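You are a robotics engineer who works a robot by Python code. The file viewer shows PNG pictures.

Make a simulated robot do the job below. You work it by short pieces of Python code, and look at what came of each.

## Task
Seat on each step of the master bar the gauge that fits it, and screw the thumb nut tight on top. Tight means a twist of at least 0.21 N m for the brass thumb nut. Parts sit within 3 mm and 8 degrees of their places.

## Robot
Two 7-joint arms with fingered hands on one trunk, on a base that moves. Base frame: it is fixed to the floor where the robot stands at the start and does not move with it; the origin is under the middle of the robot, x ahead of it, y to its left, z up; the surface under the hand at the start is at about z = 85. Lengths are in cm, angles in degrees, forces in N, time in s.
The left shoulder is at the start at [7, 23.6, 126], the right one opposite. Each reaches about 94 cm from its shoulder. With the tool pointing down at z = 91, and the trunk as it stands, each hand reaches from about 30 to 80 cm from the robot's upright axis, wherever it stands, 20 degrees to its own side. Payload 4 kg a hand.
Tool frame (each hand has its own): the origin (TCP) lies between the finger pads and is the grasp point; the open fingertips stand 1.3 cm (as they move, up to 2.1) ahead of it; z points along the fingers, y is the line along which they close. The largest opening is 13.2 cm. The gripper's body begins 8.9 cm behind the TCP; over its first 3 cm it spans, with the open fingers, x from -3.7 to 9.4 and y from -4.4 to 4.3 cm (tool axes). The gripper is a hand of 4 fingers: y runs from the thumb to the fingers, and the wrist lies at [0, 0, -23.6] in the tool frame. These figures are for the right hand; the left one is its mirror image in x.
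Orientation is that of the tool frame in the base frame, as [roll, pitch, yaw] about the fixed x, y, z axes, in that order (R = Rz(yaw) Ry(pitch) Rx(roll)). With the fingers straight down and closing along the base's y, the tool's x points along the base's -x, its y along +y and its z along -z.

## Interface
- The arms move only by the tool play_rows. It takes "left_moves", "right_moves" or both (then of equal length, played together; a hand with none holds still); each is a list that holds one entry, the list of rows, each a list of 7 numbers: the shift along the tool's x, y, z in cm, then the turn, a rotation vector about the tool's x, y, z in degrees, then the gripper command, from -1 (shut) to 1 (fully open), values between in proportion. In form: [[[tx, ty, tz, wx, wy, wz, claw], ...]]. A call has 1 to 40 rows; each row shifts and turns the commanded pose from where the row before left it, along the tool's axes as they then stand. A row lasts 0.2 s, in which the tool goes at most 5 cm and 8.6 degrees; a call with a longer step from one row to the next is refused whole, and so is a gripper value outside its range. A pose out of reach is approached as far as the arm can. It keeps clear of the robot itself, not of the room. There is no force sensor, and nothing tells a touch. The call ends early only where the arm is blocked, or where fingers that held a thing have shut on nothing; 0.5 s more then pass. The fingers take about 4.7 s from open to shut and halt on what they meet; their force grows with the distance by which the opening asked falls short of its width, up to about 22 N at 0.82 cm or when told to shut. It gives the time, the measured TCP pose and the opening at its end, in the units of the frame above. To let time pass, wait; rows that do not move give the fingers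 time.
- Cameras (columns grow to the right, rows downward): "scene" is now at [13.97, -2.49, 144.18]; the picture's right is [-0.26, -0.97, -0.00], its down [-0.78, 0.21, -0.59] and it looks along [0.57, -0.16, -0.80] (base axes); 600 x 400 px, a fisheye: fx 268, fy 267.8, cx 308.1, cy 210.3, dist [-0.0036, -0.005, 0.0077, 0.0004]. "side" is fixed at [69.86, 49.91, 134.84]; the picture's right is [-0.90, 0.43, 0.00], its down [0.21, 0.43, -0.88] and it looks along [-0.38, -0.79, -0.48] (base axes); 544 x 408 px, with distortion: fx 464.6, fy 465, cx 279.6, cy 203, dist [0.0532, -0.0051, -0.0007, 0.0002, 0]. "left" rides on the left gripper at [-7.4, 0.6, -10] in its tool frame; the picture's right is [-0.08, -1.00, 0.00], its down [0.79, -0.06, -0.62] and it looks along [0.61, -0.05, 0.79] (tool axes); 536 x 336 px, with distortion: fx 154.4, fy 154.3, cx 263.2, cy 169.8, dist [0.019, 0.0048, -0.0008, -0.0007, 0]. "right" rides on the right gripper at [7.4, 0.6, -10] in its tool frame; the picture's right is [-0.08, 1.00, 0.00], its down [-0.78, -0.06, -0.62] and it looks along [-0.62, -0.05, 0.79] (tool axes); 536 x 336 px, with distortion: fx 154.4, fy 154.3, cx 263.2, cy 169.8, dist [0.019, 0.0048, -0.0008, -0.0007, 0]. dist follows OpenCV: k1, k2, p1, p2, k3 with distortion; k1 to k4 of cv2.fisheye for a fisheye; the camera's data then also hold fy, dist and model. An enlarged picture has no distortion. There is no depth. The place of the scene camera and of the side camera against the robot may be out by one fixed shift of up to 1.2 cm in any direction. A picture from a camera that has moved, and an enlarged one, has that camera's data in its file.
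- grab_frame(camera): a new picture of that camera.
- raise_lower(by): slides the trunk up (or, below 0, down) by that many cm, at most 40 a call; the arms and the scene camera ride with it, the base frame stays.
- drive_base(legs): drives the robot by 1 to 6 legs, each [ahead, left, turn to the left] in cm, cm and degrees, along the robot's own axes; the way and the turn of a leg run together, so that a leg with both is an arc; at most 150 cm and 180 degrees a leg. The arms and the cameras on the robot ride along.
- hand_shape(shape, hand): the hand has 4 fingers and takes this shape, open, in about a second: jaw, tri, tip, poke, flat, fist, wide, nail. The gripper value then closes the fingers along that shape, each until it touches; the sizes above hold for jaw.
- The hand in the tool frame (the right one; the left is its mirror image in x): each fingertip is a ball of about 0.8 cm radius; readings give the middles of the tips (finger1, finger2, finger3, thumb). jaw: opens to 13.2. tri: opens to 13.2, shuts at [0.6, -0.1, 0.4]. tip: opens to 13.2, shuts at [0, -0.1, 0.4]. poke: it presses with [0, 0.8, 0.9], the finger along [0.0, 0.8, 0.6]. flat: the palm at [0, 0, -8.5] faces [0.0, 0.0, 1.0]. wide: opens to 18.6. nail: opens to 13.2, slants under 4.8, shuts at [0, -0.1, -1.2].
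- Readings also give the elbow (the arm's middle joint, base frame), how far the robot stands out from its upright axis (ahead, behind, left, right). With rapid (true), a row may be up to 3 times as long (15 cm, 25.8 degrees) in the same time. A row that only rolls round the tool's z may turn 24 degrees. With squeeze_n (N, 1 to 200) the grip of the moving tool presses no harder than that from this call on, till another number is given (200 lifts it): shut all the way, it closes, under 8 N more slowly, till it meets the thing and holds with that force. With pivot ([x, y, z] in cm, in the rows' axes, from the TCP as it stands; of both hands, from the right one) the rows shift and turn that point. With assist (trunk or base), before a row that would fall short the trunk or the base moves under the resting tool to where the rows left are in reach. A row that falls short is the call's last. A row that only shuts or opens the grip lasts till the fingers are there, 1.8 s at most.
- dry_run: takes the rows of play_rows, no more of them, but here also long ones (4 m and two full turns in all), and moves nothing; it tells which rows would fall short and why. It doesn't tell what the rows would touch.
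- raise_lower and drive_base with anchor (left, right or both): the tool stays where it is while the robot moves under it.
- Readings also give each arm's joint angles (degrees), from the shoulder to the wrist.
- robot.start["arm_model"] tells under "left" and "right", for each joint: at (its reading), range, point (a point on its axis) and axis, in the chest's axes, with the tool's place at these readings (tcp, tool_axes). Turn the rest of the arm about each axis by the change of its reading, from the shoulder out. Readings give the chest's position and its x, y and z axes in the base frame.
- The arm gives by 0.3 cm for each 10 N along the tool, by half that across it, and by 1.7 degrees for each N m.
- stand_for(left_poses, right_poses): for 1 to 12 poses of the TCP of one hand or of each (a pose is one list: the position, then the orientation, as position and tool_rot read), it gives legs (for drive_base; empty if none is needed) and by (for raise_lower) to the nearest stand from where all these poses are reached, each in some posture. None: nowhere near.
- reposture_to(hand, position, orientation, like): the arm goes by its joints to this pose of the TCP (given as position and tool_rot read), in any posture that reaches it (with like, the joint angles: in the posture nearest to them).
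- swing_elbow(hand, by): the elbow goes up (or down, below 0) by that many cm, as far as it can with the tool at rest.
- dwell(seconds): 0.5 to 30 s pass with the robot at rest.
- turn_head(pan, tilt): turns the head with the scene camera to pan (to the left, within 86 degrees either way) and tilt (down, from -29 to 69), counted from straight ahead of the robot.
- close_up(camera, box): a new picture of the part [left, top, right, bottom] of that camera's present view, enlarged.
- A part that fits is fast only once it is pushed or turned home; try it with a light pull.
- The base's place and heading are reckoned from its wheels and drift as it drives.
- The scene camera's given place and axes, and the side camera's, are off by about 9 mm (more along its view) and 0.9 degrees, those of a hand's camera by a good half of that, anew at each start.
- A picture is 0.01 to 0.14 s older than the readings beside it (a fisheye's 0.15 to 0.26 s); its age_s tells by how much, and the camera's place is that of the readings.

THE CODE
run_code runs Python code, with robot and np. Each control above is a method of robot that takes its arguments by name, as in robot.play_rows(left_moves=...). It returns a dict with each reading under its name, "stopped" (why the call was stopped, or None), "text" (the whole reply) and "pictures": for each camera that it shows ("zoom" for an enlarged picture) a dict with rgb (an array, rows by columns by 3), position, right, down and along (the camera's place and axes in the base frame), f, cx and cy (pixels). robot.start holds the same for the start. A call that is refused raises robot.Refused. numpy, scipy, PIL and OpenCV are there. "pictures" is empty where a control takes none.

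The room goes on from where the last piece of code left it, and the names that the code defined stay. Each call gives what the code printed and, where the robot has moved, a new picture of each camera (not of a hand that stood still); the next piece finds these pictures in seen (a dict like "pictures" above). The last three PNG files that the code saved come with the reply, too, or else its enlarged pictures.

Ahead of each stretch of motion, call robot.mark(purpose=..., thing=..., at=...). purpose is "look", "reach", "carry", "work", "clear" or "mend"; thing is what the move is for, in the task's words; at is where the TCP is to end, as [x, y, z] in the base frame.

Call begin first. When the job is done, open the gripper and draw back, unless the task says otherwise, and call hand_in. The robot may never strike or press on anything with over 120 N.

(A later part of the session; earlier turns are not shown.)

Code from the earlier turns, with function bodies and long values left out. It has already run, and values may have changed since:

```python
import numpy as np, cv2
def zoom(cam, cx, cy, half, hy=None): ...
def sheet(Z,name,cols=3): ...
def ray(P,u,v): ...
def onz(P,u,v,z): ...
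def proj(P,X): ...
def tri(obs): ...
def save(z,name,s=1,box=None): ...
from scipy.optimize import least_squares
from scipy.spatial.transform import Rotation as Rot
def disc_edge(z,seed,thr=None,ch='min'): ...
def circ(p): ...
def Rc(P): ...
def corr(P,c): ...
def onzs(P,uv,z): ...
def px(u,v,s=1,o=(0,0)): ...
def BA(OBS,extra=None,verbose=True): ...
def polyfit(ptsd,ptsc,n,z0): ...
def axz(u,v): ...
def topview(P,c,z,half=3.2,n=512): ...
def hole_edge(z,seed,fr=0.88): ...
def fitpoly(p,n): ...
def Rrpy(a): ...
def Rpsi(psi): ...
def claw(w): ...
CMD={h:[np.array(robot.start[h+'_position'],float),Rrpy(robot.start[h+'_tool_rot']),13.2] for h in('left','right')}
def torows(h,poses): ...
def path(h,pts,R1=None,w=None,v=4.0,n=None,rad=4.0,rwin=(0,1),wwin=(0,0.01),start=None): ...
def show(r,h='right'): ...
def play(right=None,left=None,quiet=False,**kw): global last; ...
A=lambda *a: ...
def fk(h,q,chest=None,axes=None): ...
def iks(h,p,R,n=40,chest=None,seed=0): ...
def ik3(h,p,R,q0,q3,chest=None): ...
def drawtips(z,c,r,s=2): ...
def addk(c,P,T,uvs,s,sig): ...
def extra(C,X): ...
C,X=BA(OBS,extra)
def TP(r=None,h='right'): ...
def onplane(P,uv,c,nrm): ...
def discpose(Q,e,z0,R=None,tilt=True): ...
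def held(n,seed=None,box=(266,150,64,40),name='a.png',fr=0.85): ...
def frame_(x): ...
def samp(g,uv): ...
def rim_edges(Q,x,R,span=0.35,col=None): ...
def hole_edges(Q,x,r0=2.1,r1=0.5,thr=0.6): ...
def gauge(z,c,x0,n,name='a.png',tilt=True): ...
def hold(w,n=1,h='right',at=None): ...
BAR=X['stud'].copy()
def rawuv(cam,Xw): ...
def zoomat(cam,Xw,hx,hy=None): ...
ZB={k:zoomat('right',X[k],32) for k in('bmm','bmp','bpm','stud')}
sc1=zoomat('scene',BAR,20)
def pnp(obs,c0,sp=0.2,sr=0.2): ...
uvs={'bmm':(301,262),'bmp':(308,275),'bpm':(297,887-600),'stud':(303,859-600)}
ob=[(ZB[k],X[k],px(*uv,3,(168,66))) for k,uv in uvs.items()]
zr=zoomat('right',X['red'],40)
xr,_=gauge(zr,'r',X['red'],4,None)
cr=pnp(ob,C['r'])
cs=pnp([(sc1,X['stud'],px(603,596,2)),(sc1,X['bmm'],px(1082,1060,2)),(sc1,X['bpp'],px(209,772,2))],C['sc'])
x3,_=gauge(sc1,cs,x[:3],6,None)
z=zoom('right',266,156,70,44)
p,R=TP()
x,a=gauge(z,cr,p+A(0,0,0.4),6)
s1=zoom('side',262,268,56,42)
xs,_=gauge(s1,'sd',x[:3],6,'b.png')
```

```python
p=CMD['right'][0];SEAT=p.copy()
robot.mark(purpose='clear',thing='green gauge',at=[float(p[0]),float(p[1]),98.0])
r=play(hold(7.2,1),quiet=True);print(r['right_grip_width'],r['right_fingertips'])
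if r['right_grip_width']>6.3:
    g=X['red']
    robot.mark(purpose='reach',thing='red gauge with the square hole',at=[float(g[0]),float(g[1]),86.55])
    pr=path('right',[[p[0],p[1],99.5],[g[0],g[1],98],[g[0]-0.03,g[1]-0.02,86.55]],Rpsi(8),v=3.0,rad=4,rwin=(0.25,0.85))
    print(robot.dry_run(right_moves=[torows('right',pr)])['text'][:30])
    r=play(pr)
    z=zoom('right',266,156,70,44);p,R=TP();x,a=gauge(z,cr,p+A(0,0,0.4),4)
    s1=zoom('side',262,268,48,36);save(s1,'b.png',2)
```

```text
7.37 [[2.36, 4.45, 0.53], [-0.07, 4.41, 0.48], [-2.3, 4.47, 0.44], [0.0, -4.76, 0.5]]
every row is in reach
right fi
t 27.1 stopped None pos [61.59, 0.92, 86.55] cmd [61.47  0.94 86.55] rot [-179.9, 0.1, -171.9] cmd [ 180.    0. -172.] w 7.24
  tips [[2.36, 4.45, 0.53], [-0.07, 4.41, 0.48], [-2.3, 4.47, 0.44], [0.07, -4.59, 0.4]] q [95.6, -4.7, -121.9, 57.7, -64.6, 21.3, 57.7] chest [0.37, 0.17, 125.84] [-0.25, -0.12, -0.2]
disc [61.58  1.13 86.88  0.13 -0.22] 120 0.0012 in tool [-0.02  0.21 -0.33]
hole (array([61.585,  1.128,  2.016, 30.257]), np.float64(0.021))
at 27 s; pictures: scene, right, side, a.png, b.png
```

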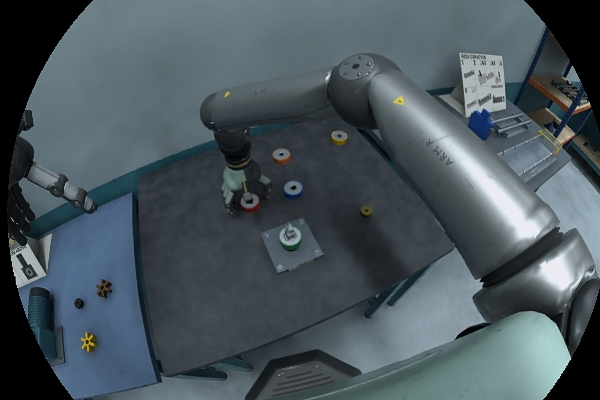

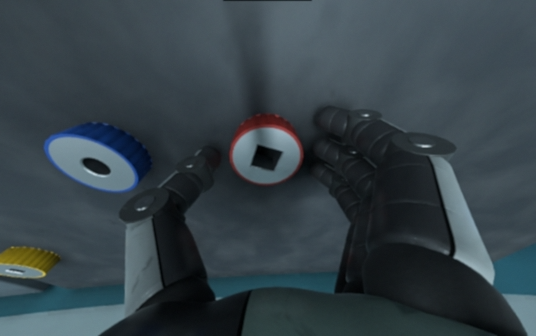

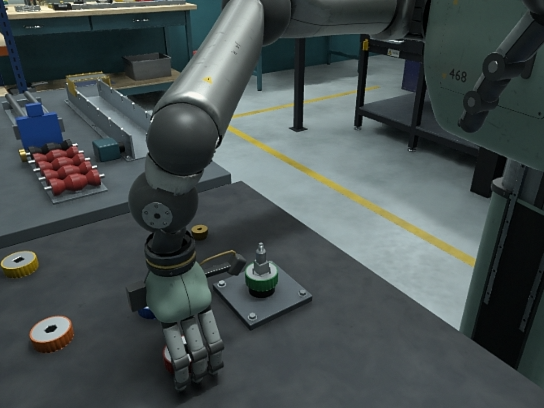

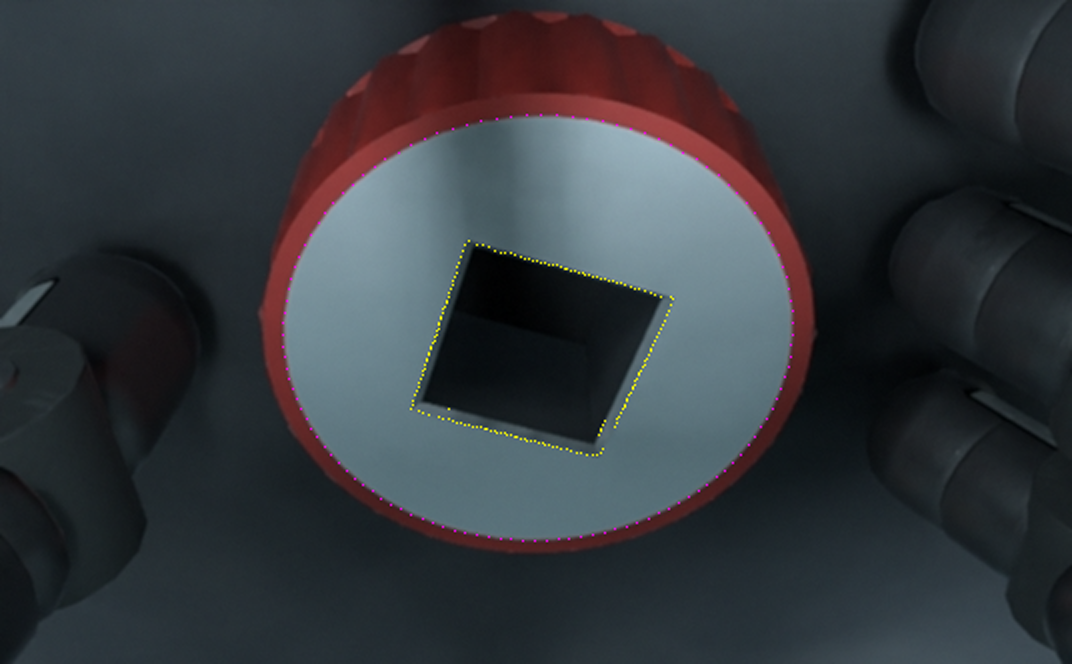

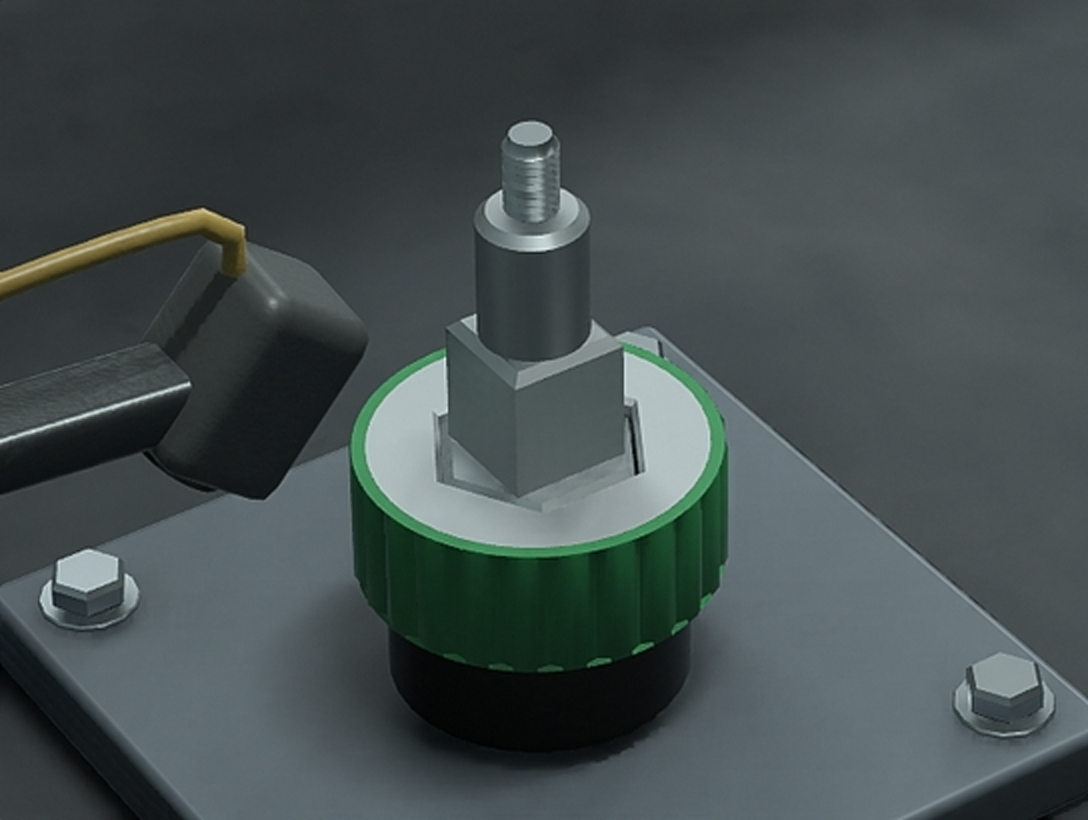

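```python
def onaxis(Q,x):
    o=Q['position'];d=x[:3]-o;t=((BAR[:2]-o[:2])@d[:2])/(d[:2]@d[:2]);return (o+t*d).round(3)
xs,_=gauge(s1,'sd',A(*BAR[:2],90),6,None);print('green top',onaxis(corr(s1,C['sd']),xs))
def incam(z,x):
    Q=corr(z,cr);return (Rc(Q).T@(x[:3]-Q['position'])).round(3)
r=play(hold(0,1),squeeze_n=12)
z=zoom('right',266,156,70,44);p,R=TP();x,a=gauge(z,cr,p+A(0,0,0.4),4);print(incam(z,x))
```

```text
disc [46.29 -7.06 90.07 -0.04  0.05] 98 0.0015 in tool [16.27 -5.75 -3.54]
hole (array([46.262, -7.146,  3.009,  6.94 ]), np.float64(0.174))
green top [46.273 -7.1   90.038]
t 29.6 stopped None pos [61.59, 0.89, 86.53] cmd [61.47  0.94 86.55] rot [-180.0, 0.1, -171.9] cmd [ 180.    0. -172.] w 4.27
  tips [[2.28, 2.21, 0.52], [0.0, 3.1, 0.46], [-2.27, 2.21, 0.53], [-0.08, -3.52, 0.28]] q [95.6, -4.6, -121.8, 57.8, -64.5, 21.3, 57.7] chest [0.38, 0.16, 125.84] [-0.25, -0.12, -0.2]
disc [61.6   1.03 86.88  0.13 -0.22] 120 0.0013 in tool [-0.03  0.14 -0.35]
hole (array([61.604,  1.032,  2.014, 30.26 ]), np.float64(0.03))
[ 0.154 -0.753 11.297]
at 30 s; pictures: scene, right, side, a.png
```

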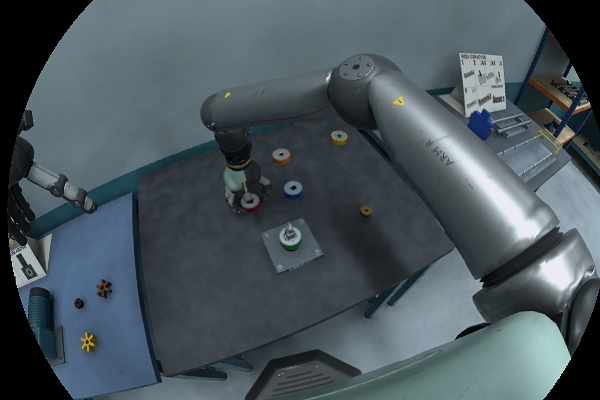

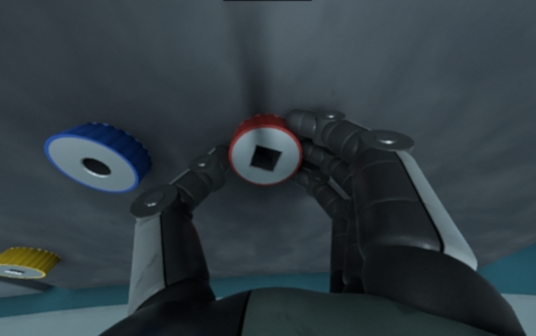

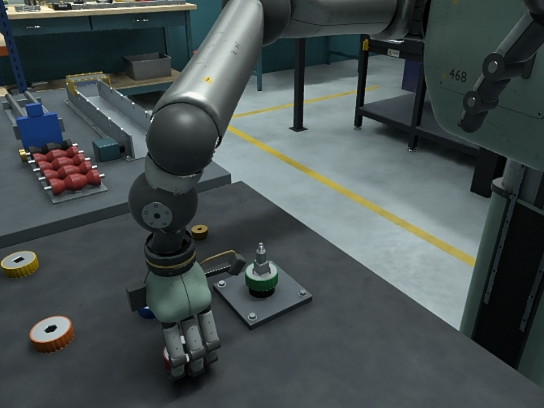

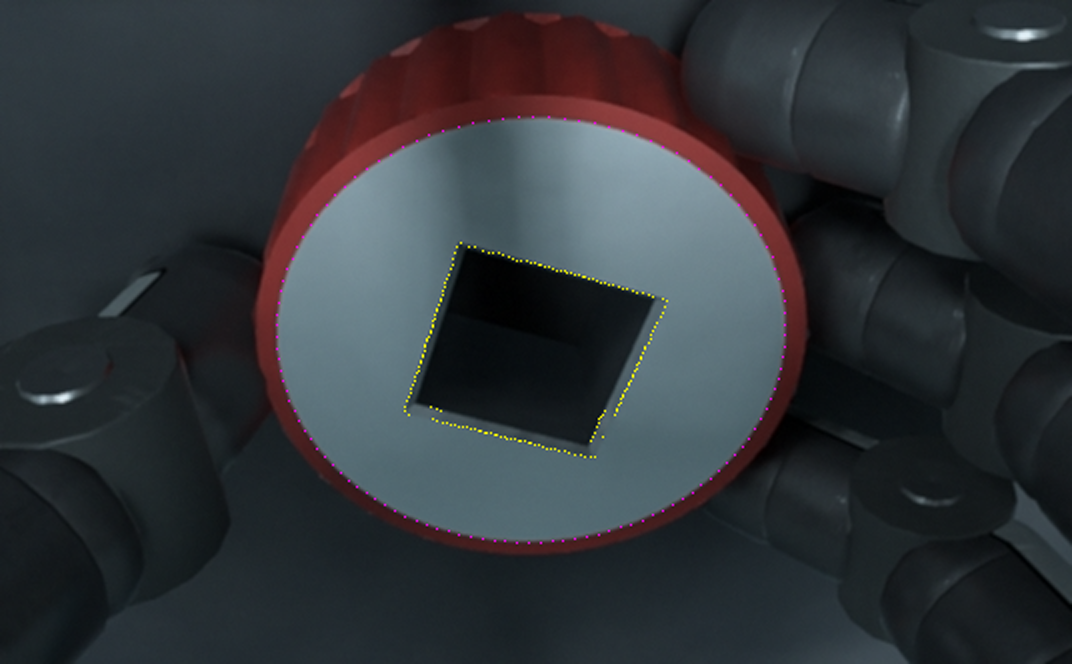

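```python
robot.mark(purpose='carry',thing='red gauge to the square step of the master bar',at=[46.32,-7.06,91.4])
p=CMD['right'][0];T=A(46.31,-7.06)
pr=path('right',[[p[0],p[1],99.5],[*T,99.5],[*T,95.75]],Rpsi(32.55),v=2.8,rad=4,rwin=(0.15,0.85))
print(robot.dry_run(right_moves=[torows('right',pr)])['text'][:22])
r=play(pr)
def check(n,y=255):
    global z,x,a,s1,xs
    z=zoom('right',266,156,70,44);p,R=TP();x,a=gauge(z,cr,p+A(0,0,0.4),n);print('incam',incam(z,x))
    s1=zoom('side',262,y,48,36);xs,_=gauge(s1,'sd',x[:3],n,'b.png');print('side: on axis',onaxis(corr(s1,C['sd']),xs),'BAR',BAR.round(2))
check(4)
def bolts(keys=('bmm','bmp','bpm','stud')):
    global ZB
    ZB={k:zoomat('right',X[k],32) for k in keys}
    sheet([{'rgb':cv2.resize(zz['rgb'][66:266,168:368],None,fx=3,fy=3,interpolation=cv2.INTER_CUBIC)} for zz in ZB.values()],'c.png',2)
bolts()
```

```text
every row is in reach

t 33.5 stopped None pos [46.34, -6.92, 95.83] cmd [46.31 -7.06 95.75] rot [-179.9, -0.4, -147.3] cmd [-180.     0.  -147.4] w 4.27
  tips [[2.28, 2.21, 0.52], [0.01, 3.17, 0.53], [-2.27, 2.21, 0.53], [-0.08, -3.52, 0.28]] q [112.0, 19.7, -114.7, 111.5, -67.1, 13.2, 57.2] chest [0.39, -0.02, 125.99] [-0.25, -0.12, -0.2]
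disc [46.38 -6.98 96.32 -0.5   0.08] 120 0.0012 in tool [ 0.01 -0.08 -0.49]
hole (array([46.373, -6.984,  2.019, 54.94 ]), np.float64(0.028))
incam [ 0.17  -0.761 11.305]
disc [46.41 -6.86 96.41 -0.71  0.13] 86 0.0018 in tool [-0.09  0.01 -0.58]
hole (array([46.195, -6.731,  2.37 , 54.518]), np.float64(0.286))
side: on axis [46.304 -7.113 96.235] BAR [46.3  -7.11 95.21]
at 33 s; pictures: scene, right, side, a.png, b.png, c.png
```

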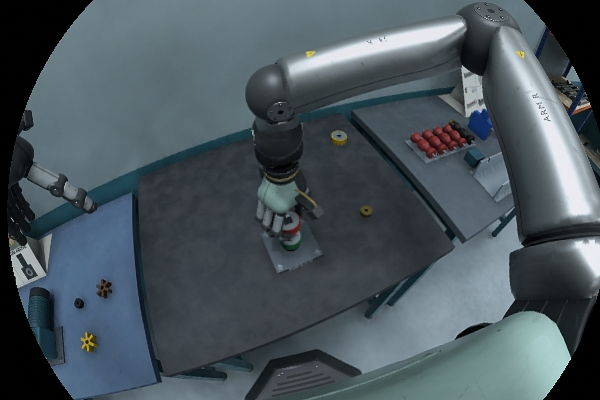

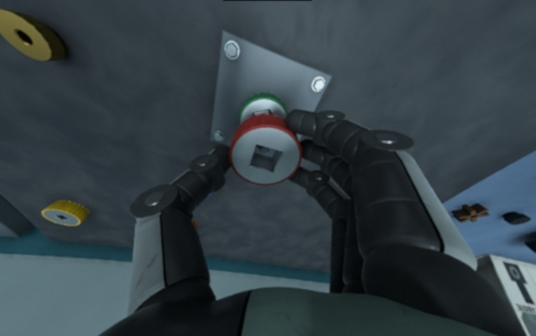

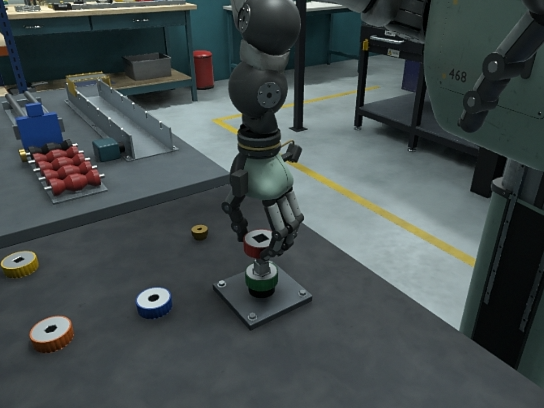

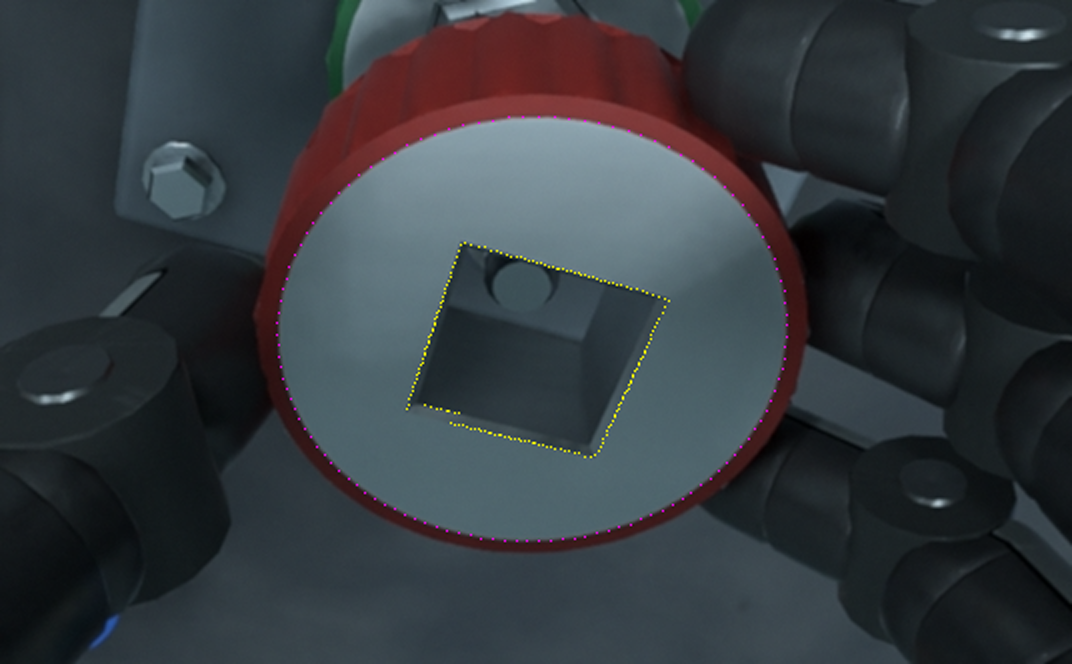

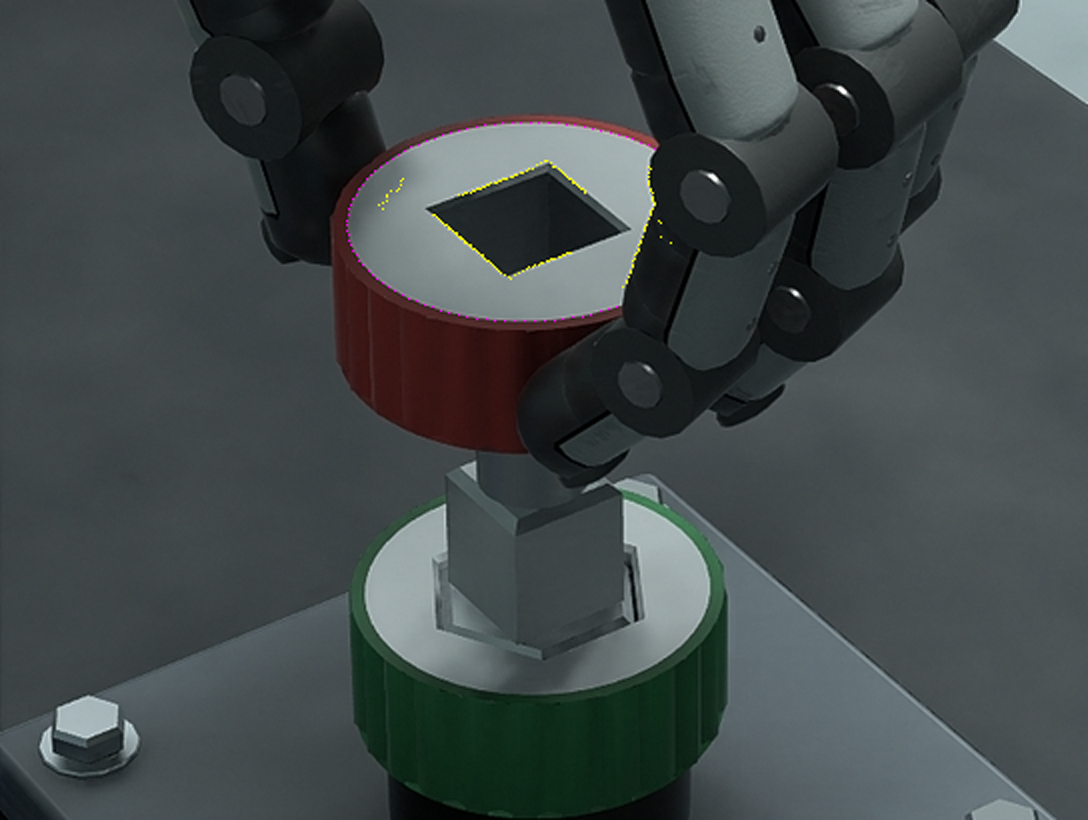

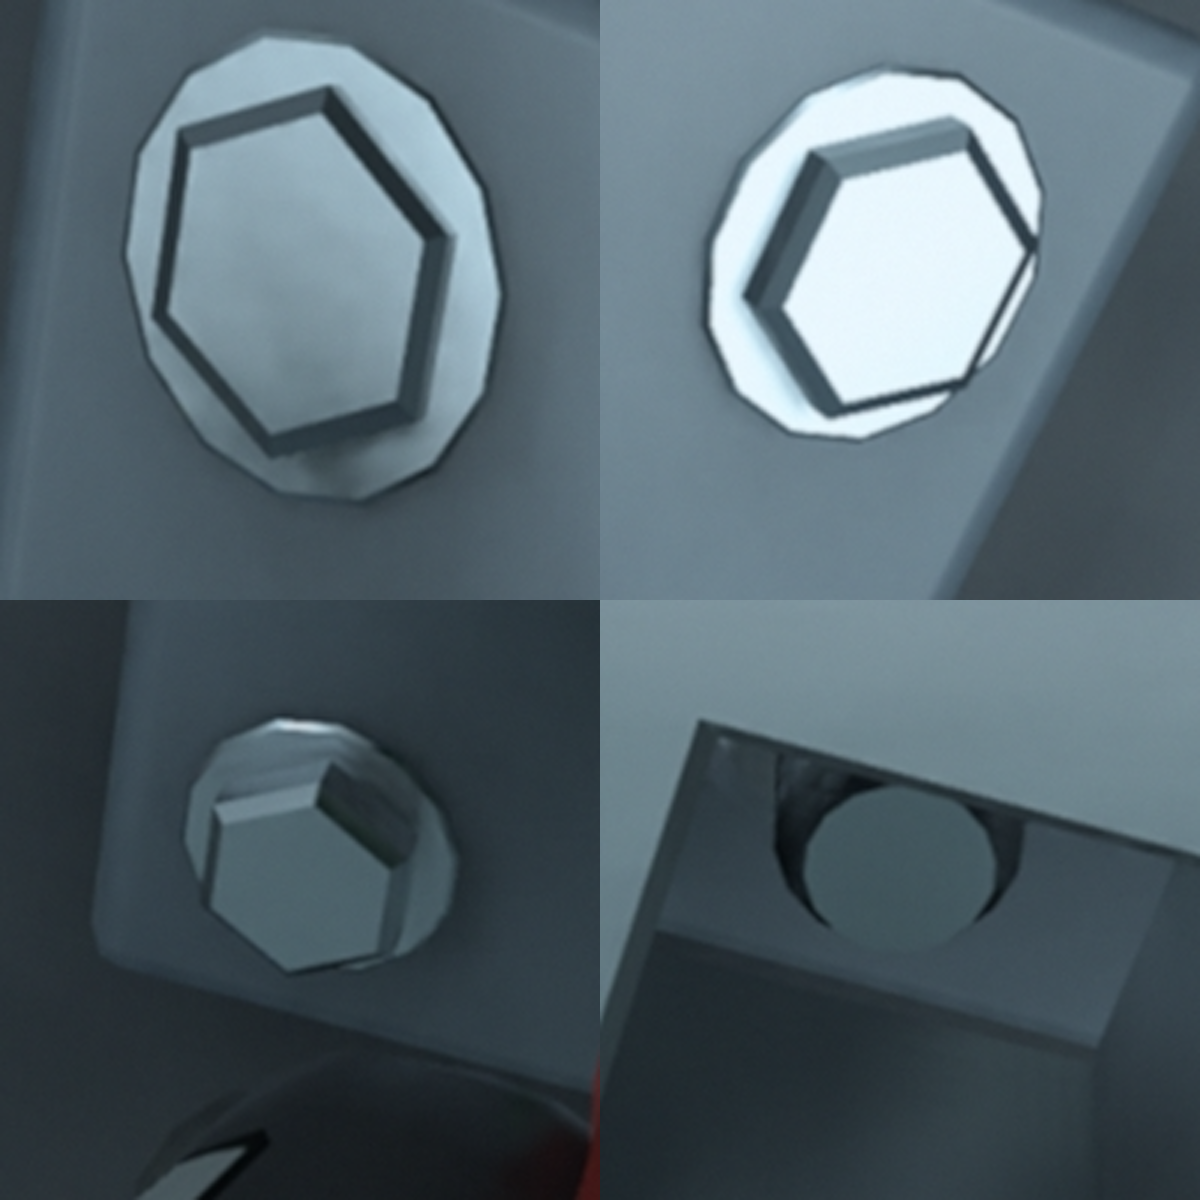

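```python
def fix(uvs,n):
    c=pnp([(ZB[k],X[k],px(uv[0]%600,uv[1]%600,3,(168,66))) for k,uv in uvs.items()],cr)
    x,a=gauge(z,c,TP()[0]+A(0,0,0.4),n,None)
    print('tri',tri([(Q,*proj(Q,xx[:3])) for Q,xx in((corr(z,c),x),(corr(s1,C['sd']),xs))]),'offset',(x[:3]-BAR).round(2))
    return c
fix({'bmm':(296,274),'bmp':(904,278),'bpm':(299,889),'stud':(899,868)},4)
```

```text
pnp [ 0.04  0.02  0.01  0.15 -0.14  0.06] [ 0.5 -0.3 -0.5 -0.1 -0.1 -0.1  0.2  0.6]
disc [46.37 -6.97 96.31 -0.64  0.18] 120 0.0013 in tool [ 0.01 -0.06 -0.48]
hole (array([46.363, -6.974,  2.019, 54.823]), np.float64(0.028))
tri (array([46.35773164, -6.98025618, 96.32644064]), [np.float64(0.0009280273148524794), np.float64(0.0009280273148547973)]) offset [0.07 0.14 1.1 ]
at 33 s; pictures: none, as the robot has not moved
```

```python
p=CMD['right'][0];R1=Rot.from_rotvec(np.radians([0.3,0,0]))*CMD['right'][1]
r=play(path('right',[p+A(-0.04,-0.09,-0.3),p+A(-0.04,-0.09,-4.45)],R1,v=0.6,rad=0.2,rwin=(0,0.3)))
check(4,262)
```

```text
t 36.1 stopped None pos [46.21, -6.94, 91.52] cmd [46.27 -7.15 91.3 ] rot [179.8, 0.0, -147.3] cmd [ 179.7    0.2 -147.5] w 4.27
  tips [[2.28, 2.21, 0.52], [0.01, 3.17, 0.53], [-2.27, 2.21, 0.53], [-0.08, -3.52, 0.28]] q [107.0, 19.5, -117.0, 110.4, -64.6, 7.9, 56.2] chest [0.38, -0.02, 126.0] [-0.25, -0.12, -0.2]
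disc [46.22 -7.09 92.08  0.2  -0.09] 111 0.0015 in tool [ 0.07 -0.13 -0.56]
hole (array([46.26 , -7.053,  2.093, 55.59 ]), np.float64(0.233))
incam [ 0.17  -0.744 11.29 ]
disc [46.29 -7.1  92.07 -0.14  0.08] 72 0.0016 in tool [ 0.02 -0.17 -0.55]
hole (array([45.989, -7.293,  2.691, 55.11 ]), np.float64(0.291))
side: on axis [46.283 -7.104 92.064] BAR [46.3  -7.11 95.21]
at 36 s; pictures: scene, right, side, a.png, b.png
```

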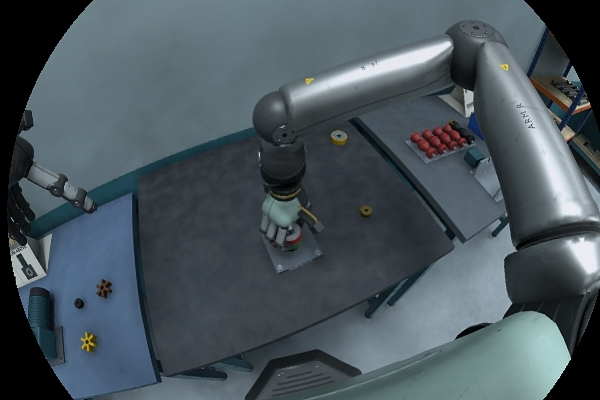

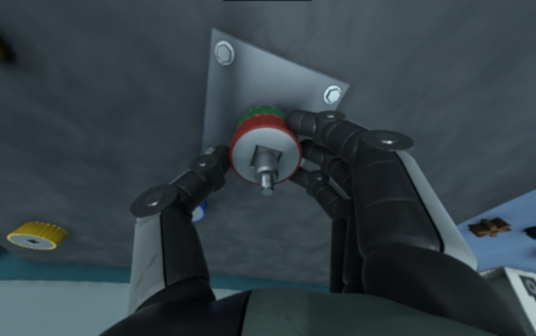

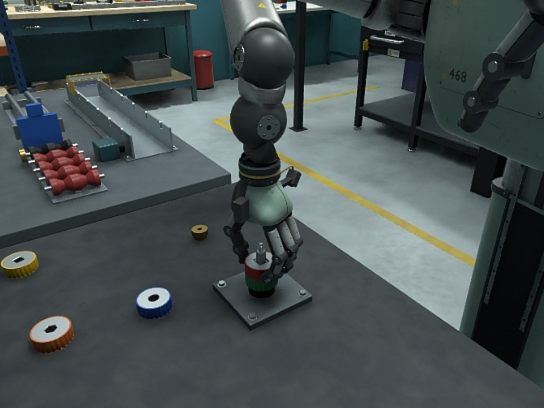

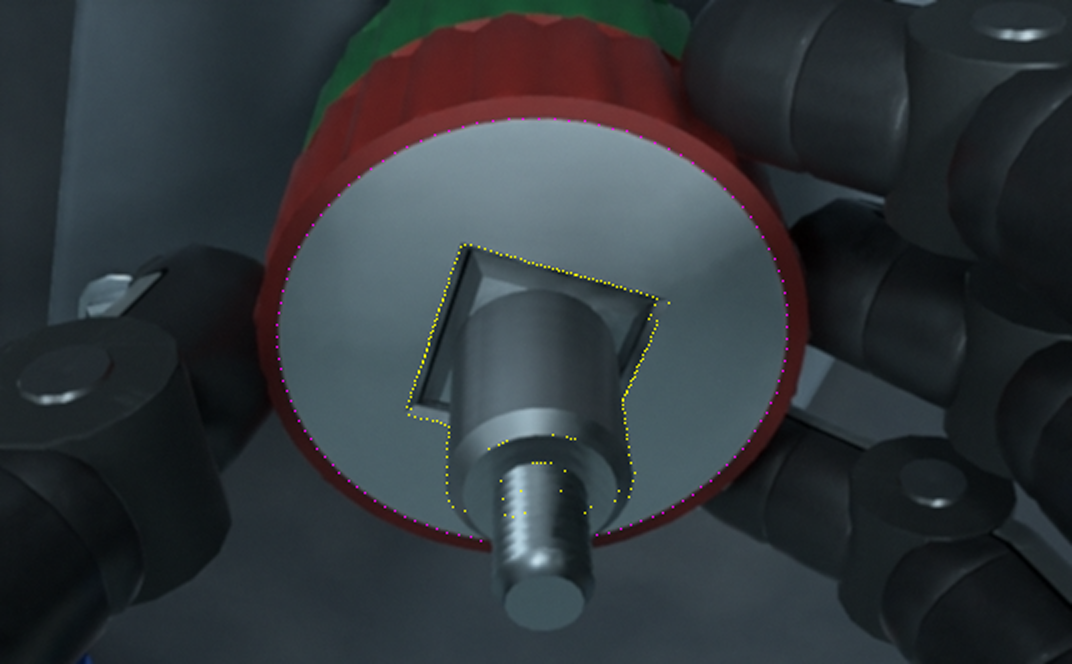

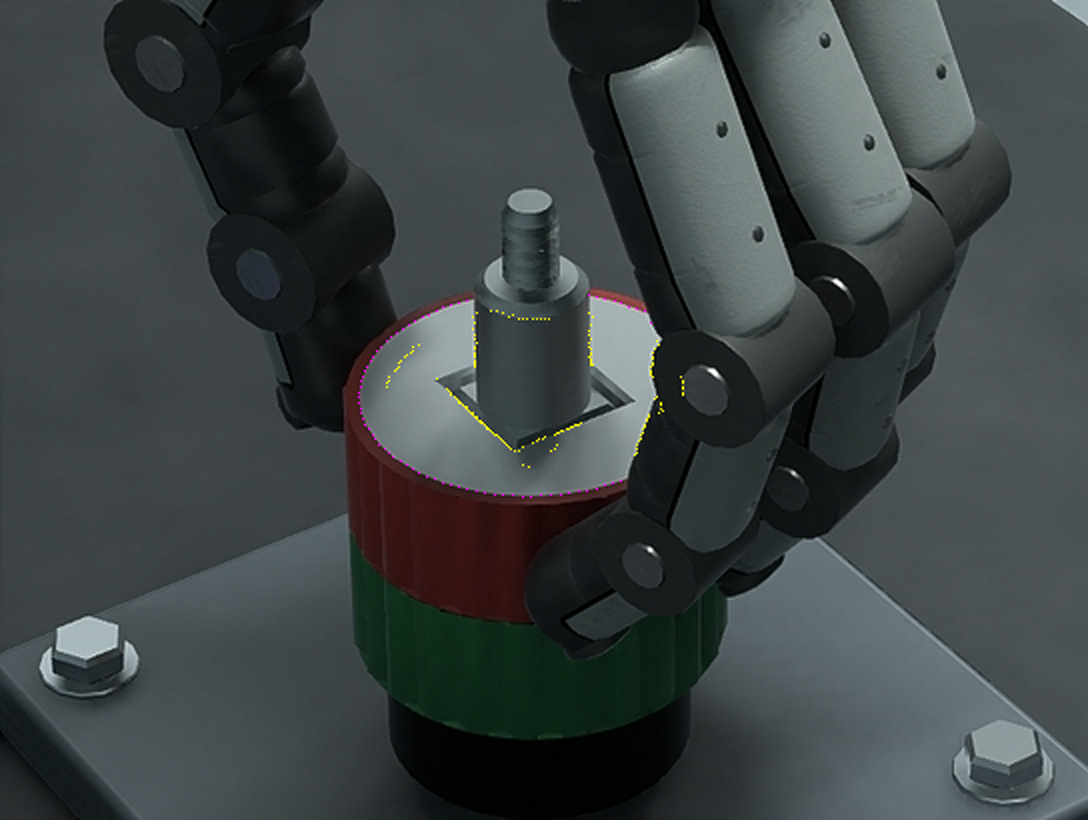

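```python
p=CMD['right'][0]
robot.mark(purpose='clear',thing='red gauge',at=[float(p[0]),float(p[1]),98.0])
r=play(hold(7.2,1),quiet=True);print(r['right_grip_width'])
if r['right_grip_width']>6.3:
    g=X['blue']
    robot.mark(purpose='reach',thing='blue gauge with the round hole',at=[float(g[0]),float(g[1]),86.6])
    pr=path('right',[[p[0],p[1],99.5],[g[0],g[1],97],[g[0]-0.03,g[1],86.6]],Rpsi(32.6),v=3.0,rad=4,rwin=(0.25,0.85))
    print(robot.dry_run(right_moves=[torows('right',pr)])['text'][:22])
    r=play(pr)
    z=zoom('right',266,156,70,44);p,R=TP();x,a=gauge(z,cr,p+A(0,0,0.4),0);print(incam(z,x))
    s1=zoom('side',262,268,48,36);save(s1,'b.png',2)
```

```text
7.39
every row is in reach

t 41.4 stopped None pos [62.76, -11.65, 86.64] cmd [ 62.85 -11.57  86.6 ] rot [180.0, -0.2, -147.4] cmd [ 180.     0.  -147.4] w 7.26
  tips [[2.28, 4.37, 0.44], [0.09, 4.43, 0.55], [-2.32, 4.45, 0.42], [-0.06, -4.55, 0.44]] q [99.6, 10.8, -127.0, 69.4, -59.4, 20.5, 28.5] chest [0.5, 0.12, 126.02] [-0.25, -0.12, -0.2]
disc [ 62.85 -11.53  86.94   0.15  -0.16] 120 0.0013 in tool [-0.14  0.06 -0.3 ]
hole (array([ 62.85455741, -11.52431553]), np.float64(0.9119224328181893), np.float64(0.017680157835018667))
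[ 0.118 -0.773 11.373]
at 41 s; pictures: scene, right, side, a.png, b.png
```

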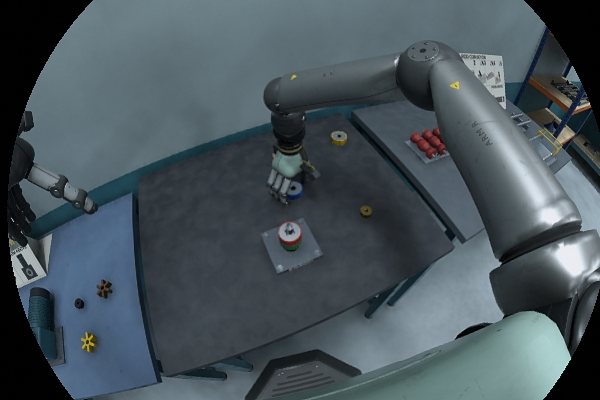

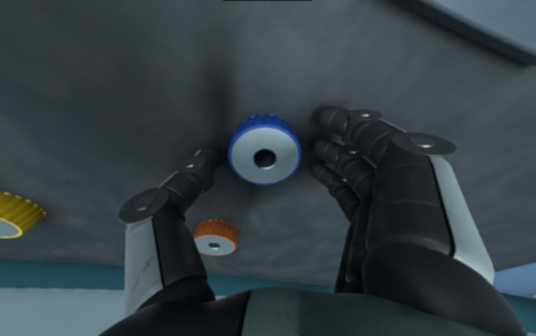

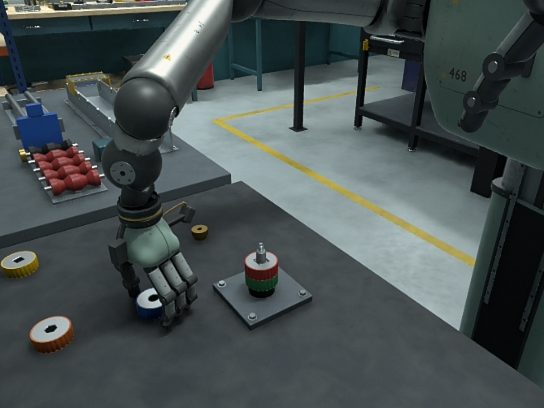

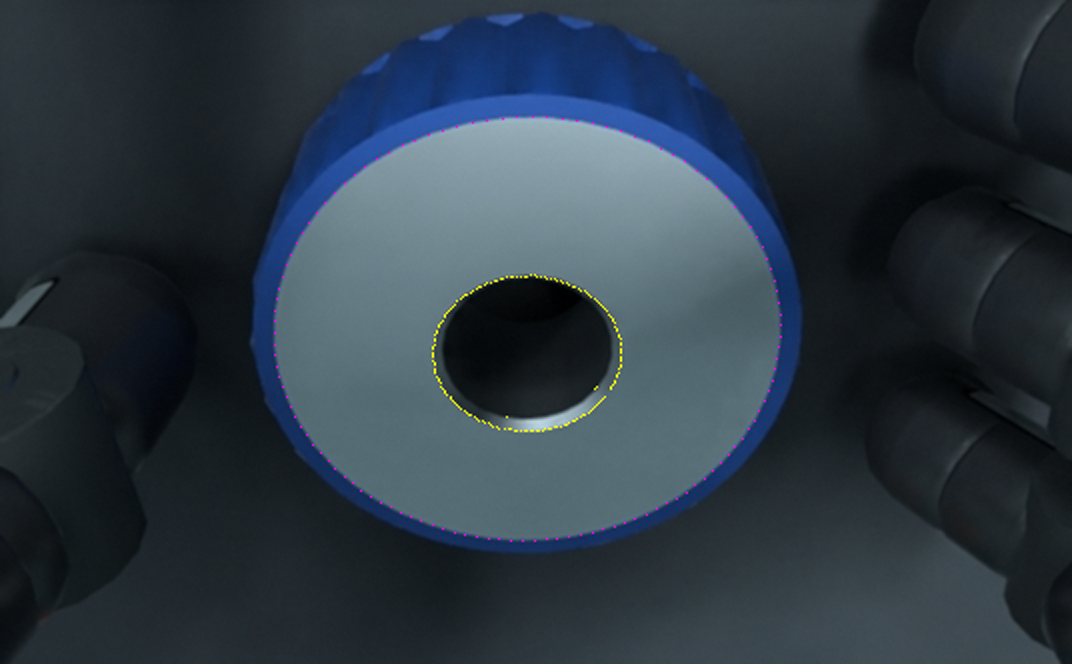

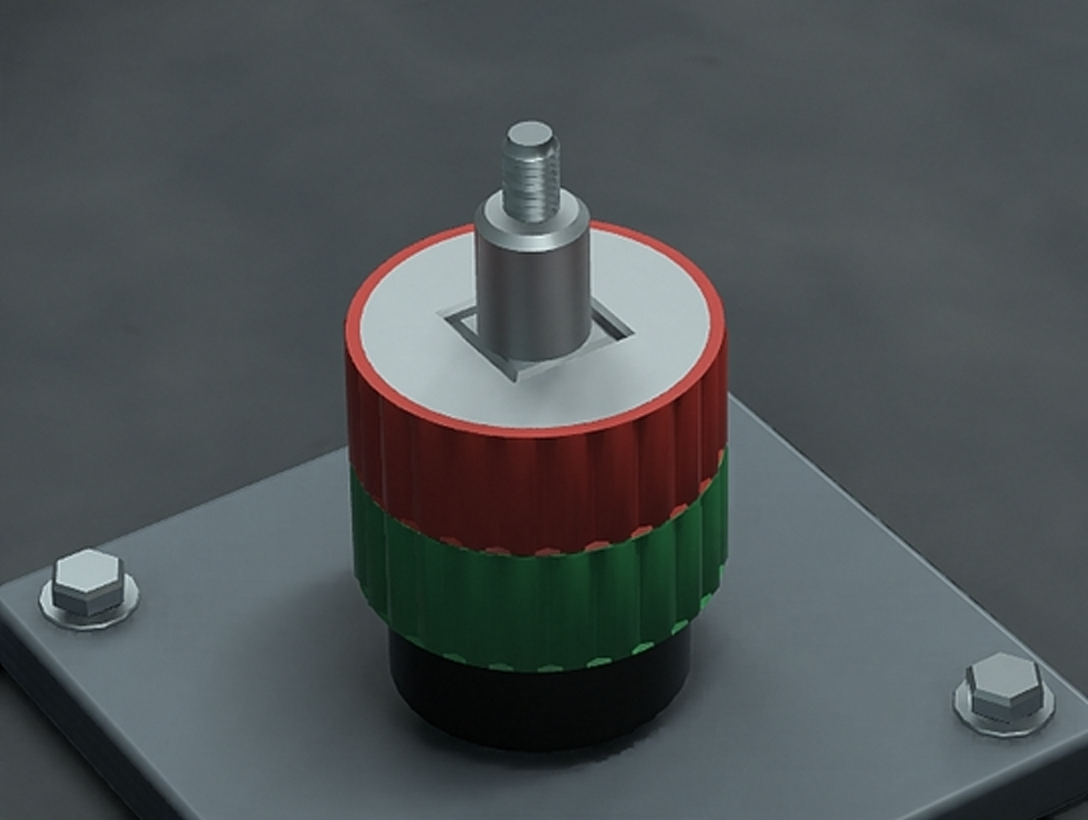

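```python
r=play(hold(0,1),squeeze_n=12)
z=zoom('right',266,156,70,44);p,R=TP();x,a=gauge(z,cr,p+A(0,0,0.4),0);ic=incam(z,x);print(ic)
if np.linalg.norm(ic-A(0.16,-0.755,11.32))<0.2 and 4<r['right_grip_width']<4.6:
    robot.mark(purpose='carry',thing='blue gauge to the round step of the master bar',at=[46.28,-7.12,93.4])
    p=CMD['right'][0];T=A(46.27,-7.12)
    pr=path('right',[[p[0],p[1],99.5],[*T,99.5],[*T,95.8]],Rpsi(32.6),v=2.8,rad=4)
    r=play(pr)
    check(0);bolts()
```

```text
t 43.9 stopped None pos [62.79, -11.66, 86.65] cmd [ 62.85 -11.57  86.6 ] rot [180.0, -0.1, -147.4] cmd [ 180.     0.  -147.4] w 4.27
  tips [[2.29, 2.22, 0.54], [0.03, 3.1, 0.51], [-2.29, 2.03, 0.45], [-0.05, -3.59, 0.28]] q [99.6, 10.8, -127.0, 69.4, -59.4, 20.5, 28.5] chest [0.51, 0.11, 126.02] [-0.25, -0.12, -0.2]
disc [ 62.87 -11.59  86.94   0.13  -0.18] 120 0.0015 in tool [-0.11  0.02 -0.29]
hole (array([ 62.87396468, -11.58422035]), np.float64(0.9109445599660297), np.float64(0.021435332524427825))
[ 0.084 -0.794 11.364]
t 47.7 stopped None pos [46.09, -7.11, 95.64] cmd [46.27 -7.12 95.8 ] rot [180.0, -0.1, -147.4] cmd [ 180.     0.  -147.4] w 4.26
  tips [[2.29, 2.22, 0.54], [0.03, 3.1, 0.51], [-2.29, 2.03, 0.45], [-0.05, -3.59, 0.28]] q [111.3, 20.6, -114.0, 112.2, -67.6, 12.3, 57.2] chest [0.44, 0.04, 125.83] [-0.25, -0.12, -0.2]
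disc [46.22 -7.24 96.12 -0.14 -0.31] 120 0.0013 in tool [-0.04 -0.18 -0.48]
hole (array([46.21940412, -7.24329802]), np.float64(0.9125583944377071), np.float64(0.020615751200948017))
incam [ 0.1   -0.806 11.377]
disc [46.23 -7.2  96.15 -0.45 -0.14] 87 0.0019 in tool [-0.06 -0.15 -0.51]
hole (array([45.87727605, -7.03644878]), np.float64(1.2410728932258648), np.float64(0.3070848821158123))
side: on axis [46.27  -7.099 96.225] BAR [46.3  -7.11 95.21]
at 48 s; pictures: scene, right, side, a.png, b.png, c.png
```

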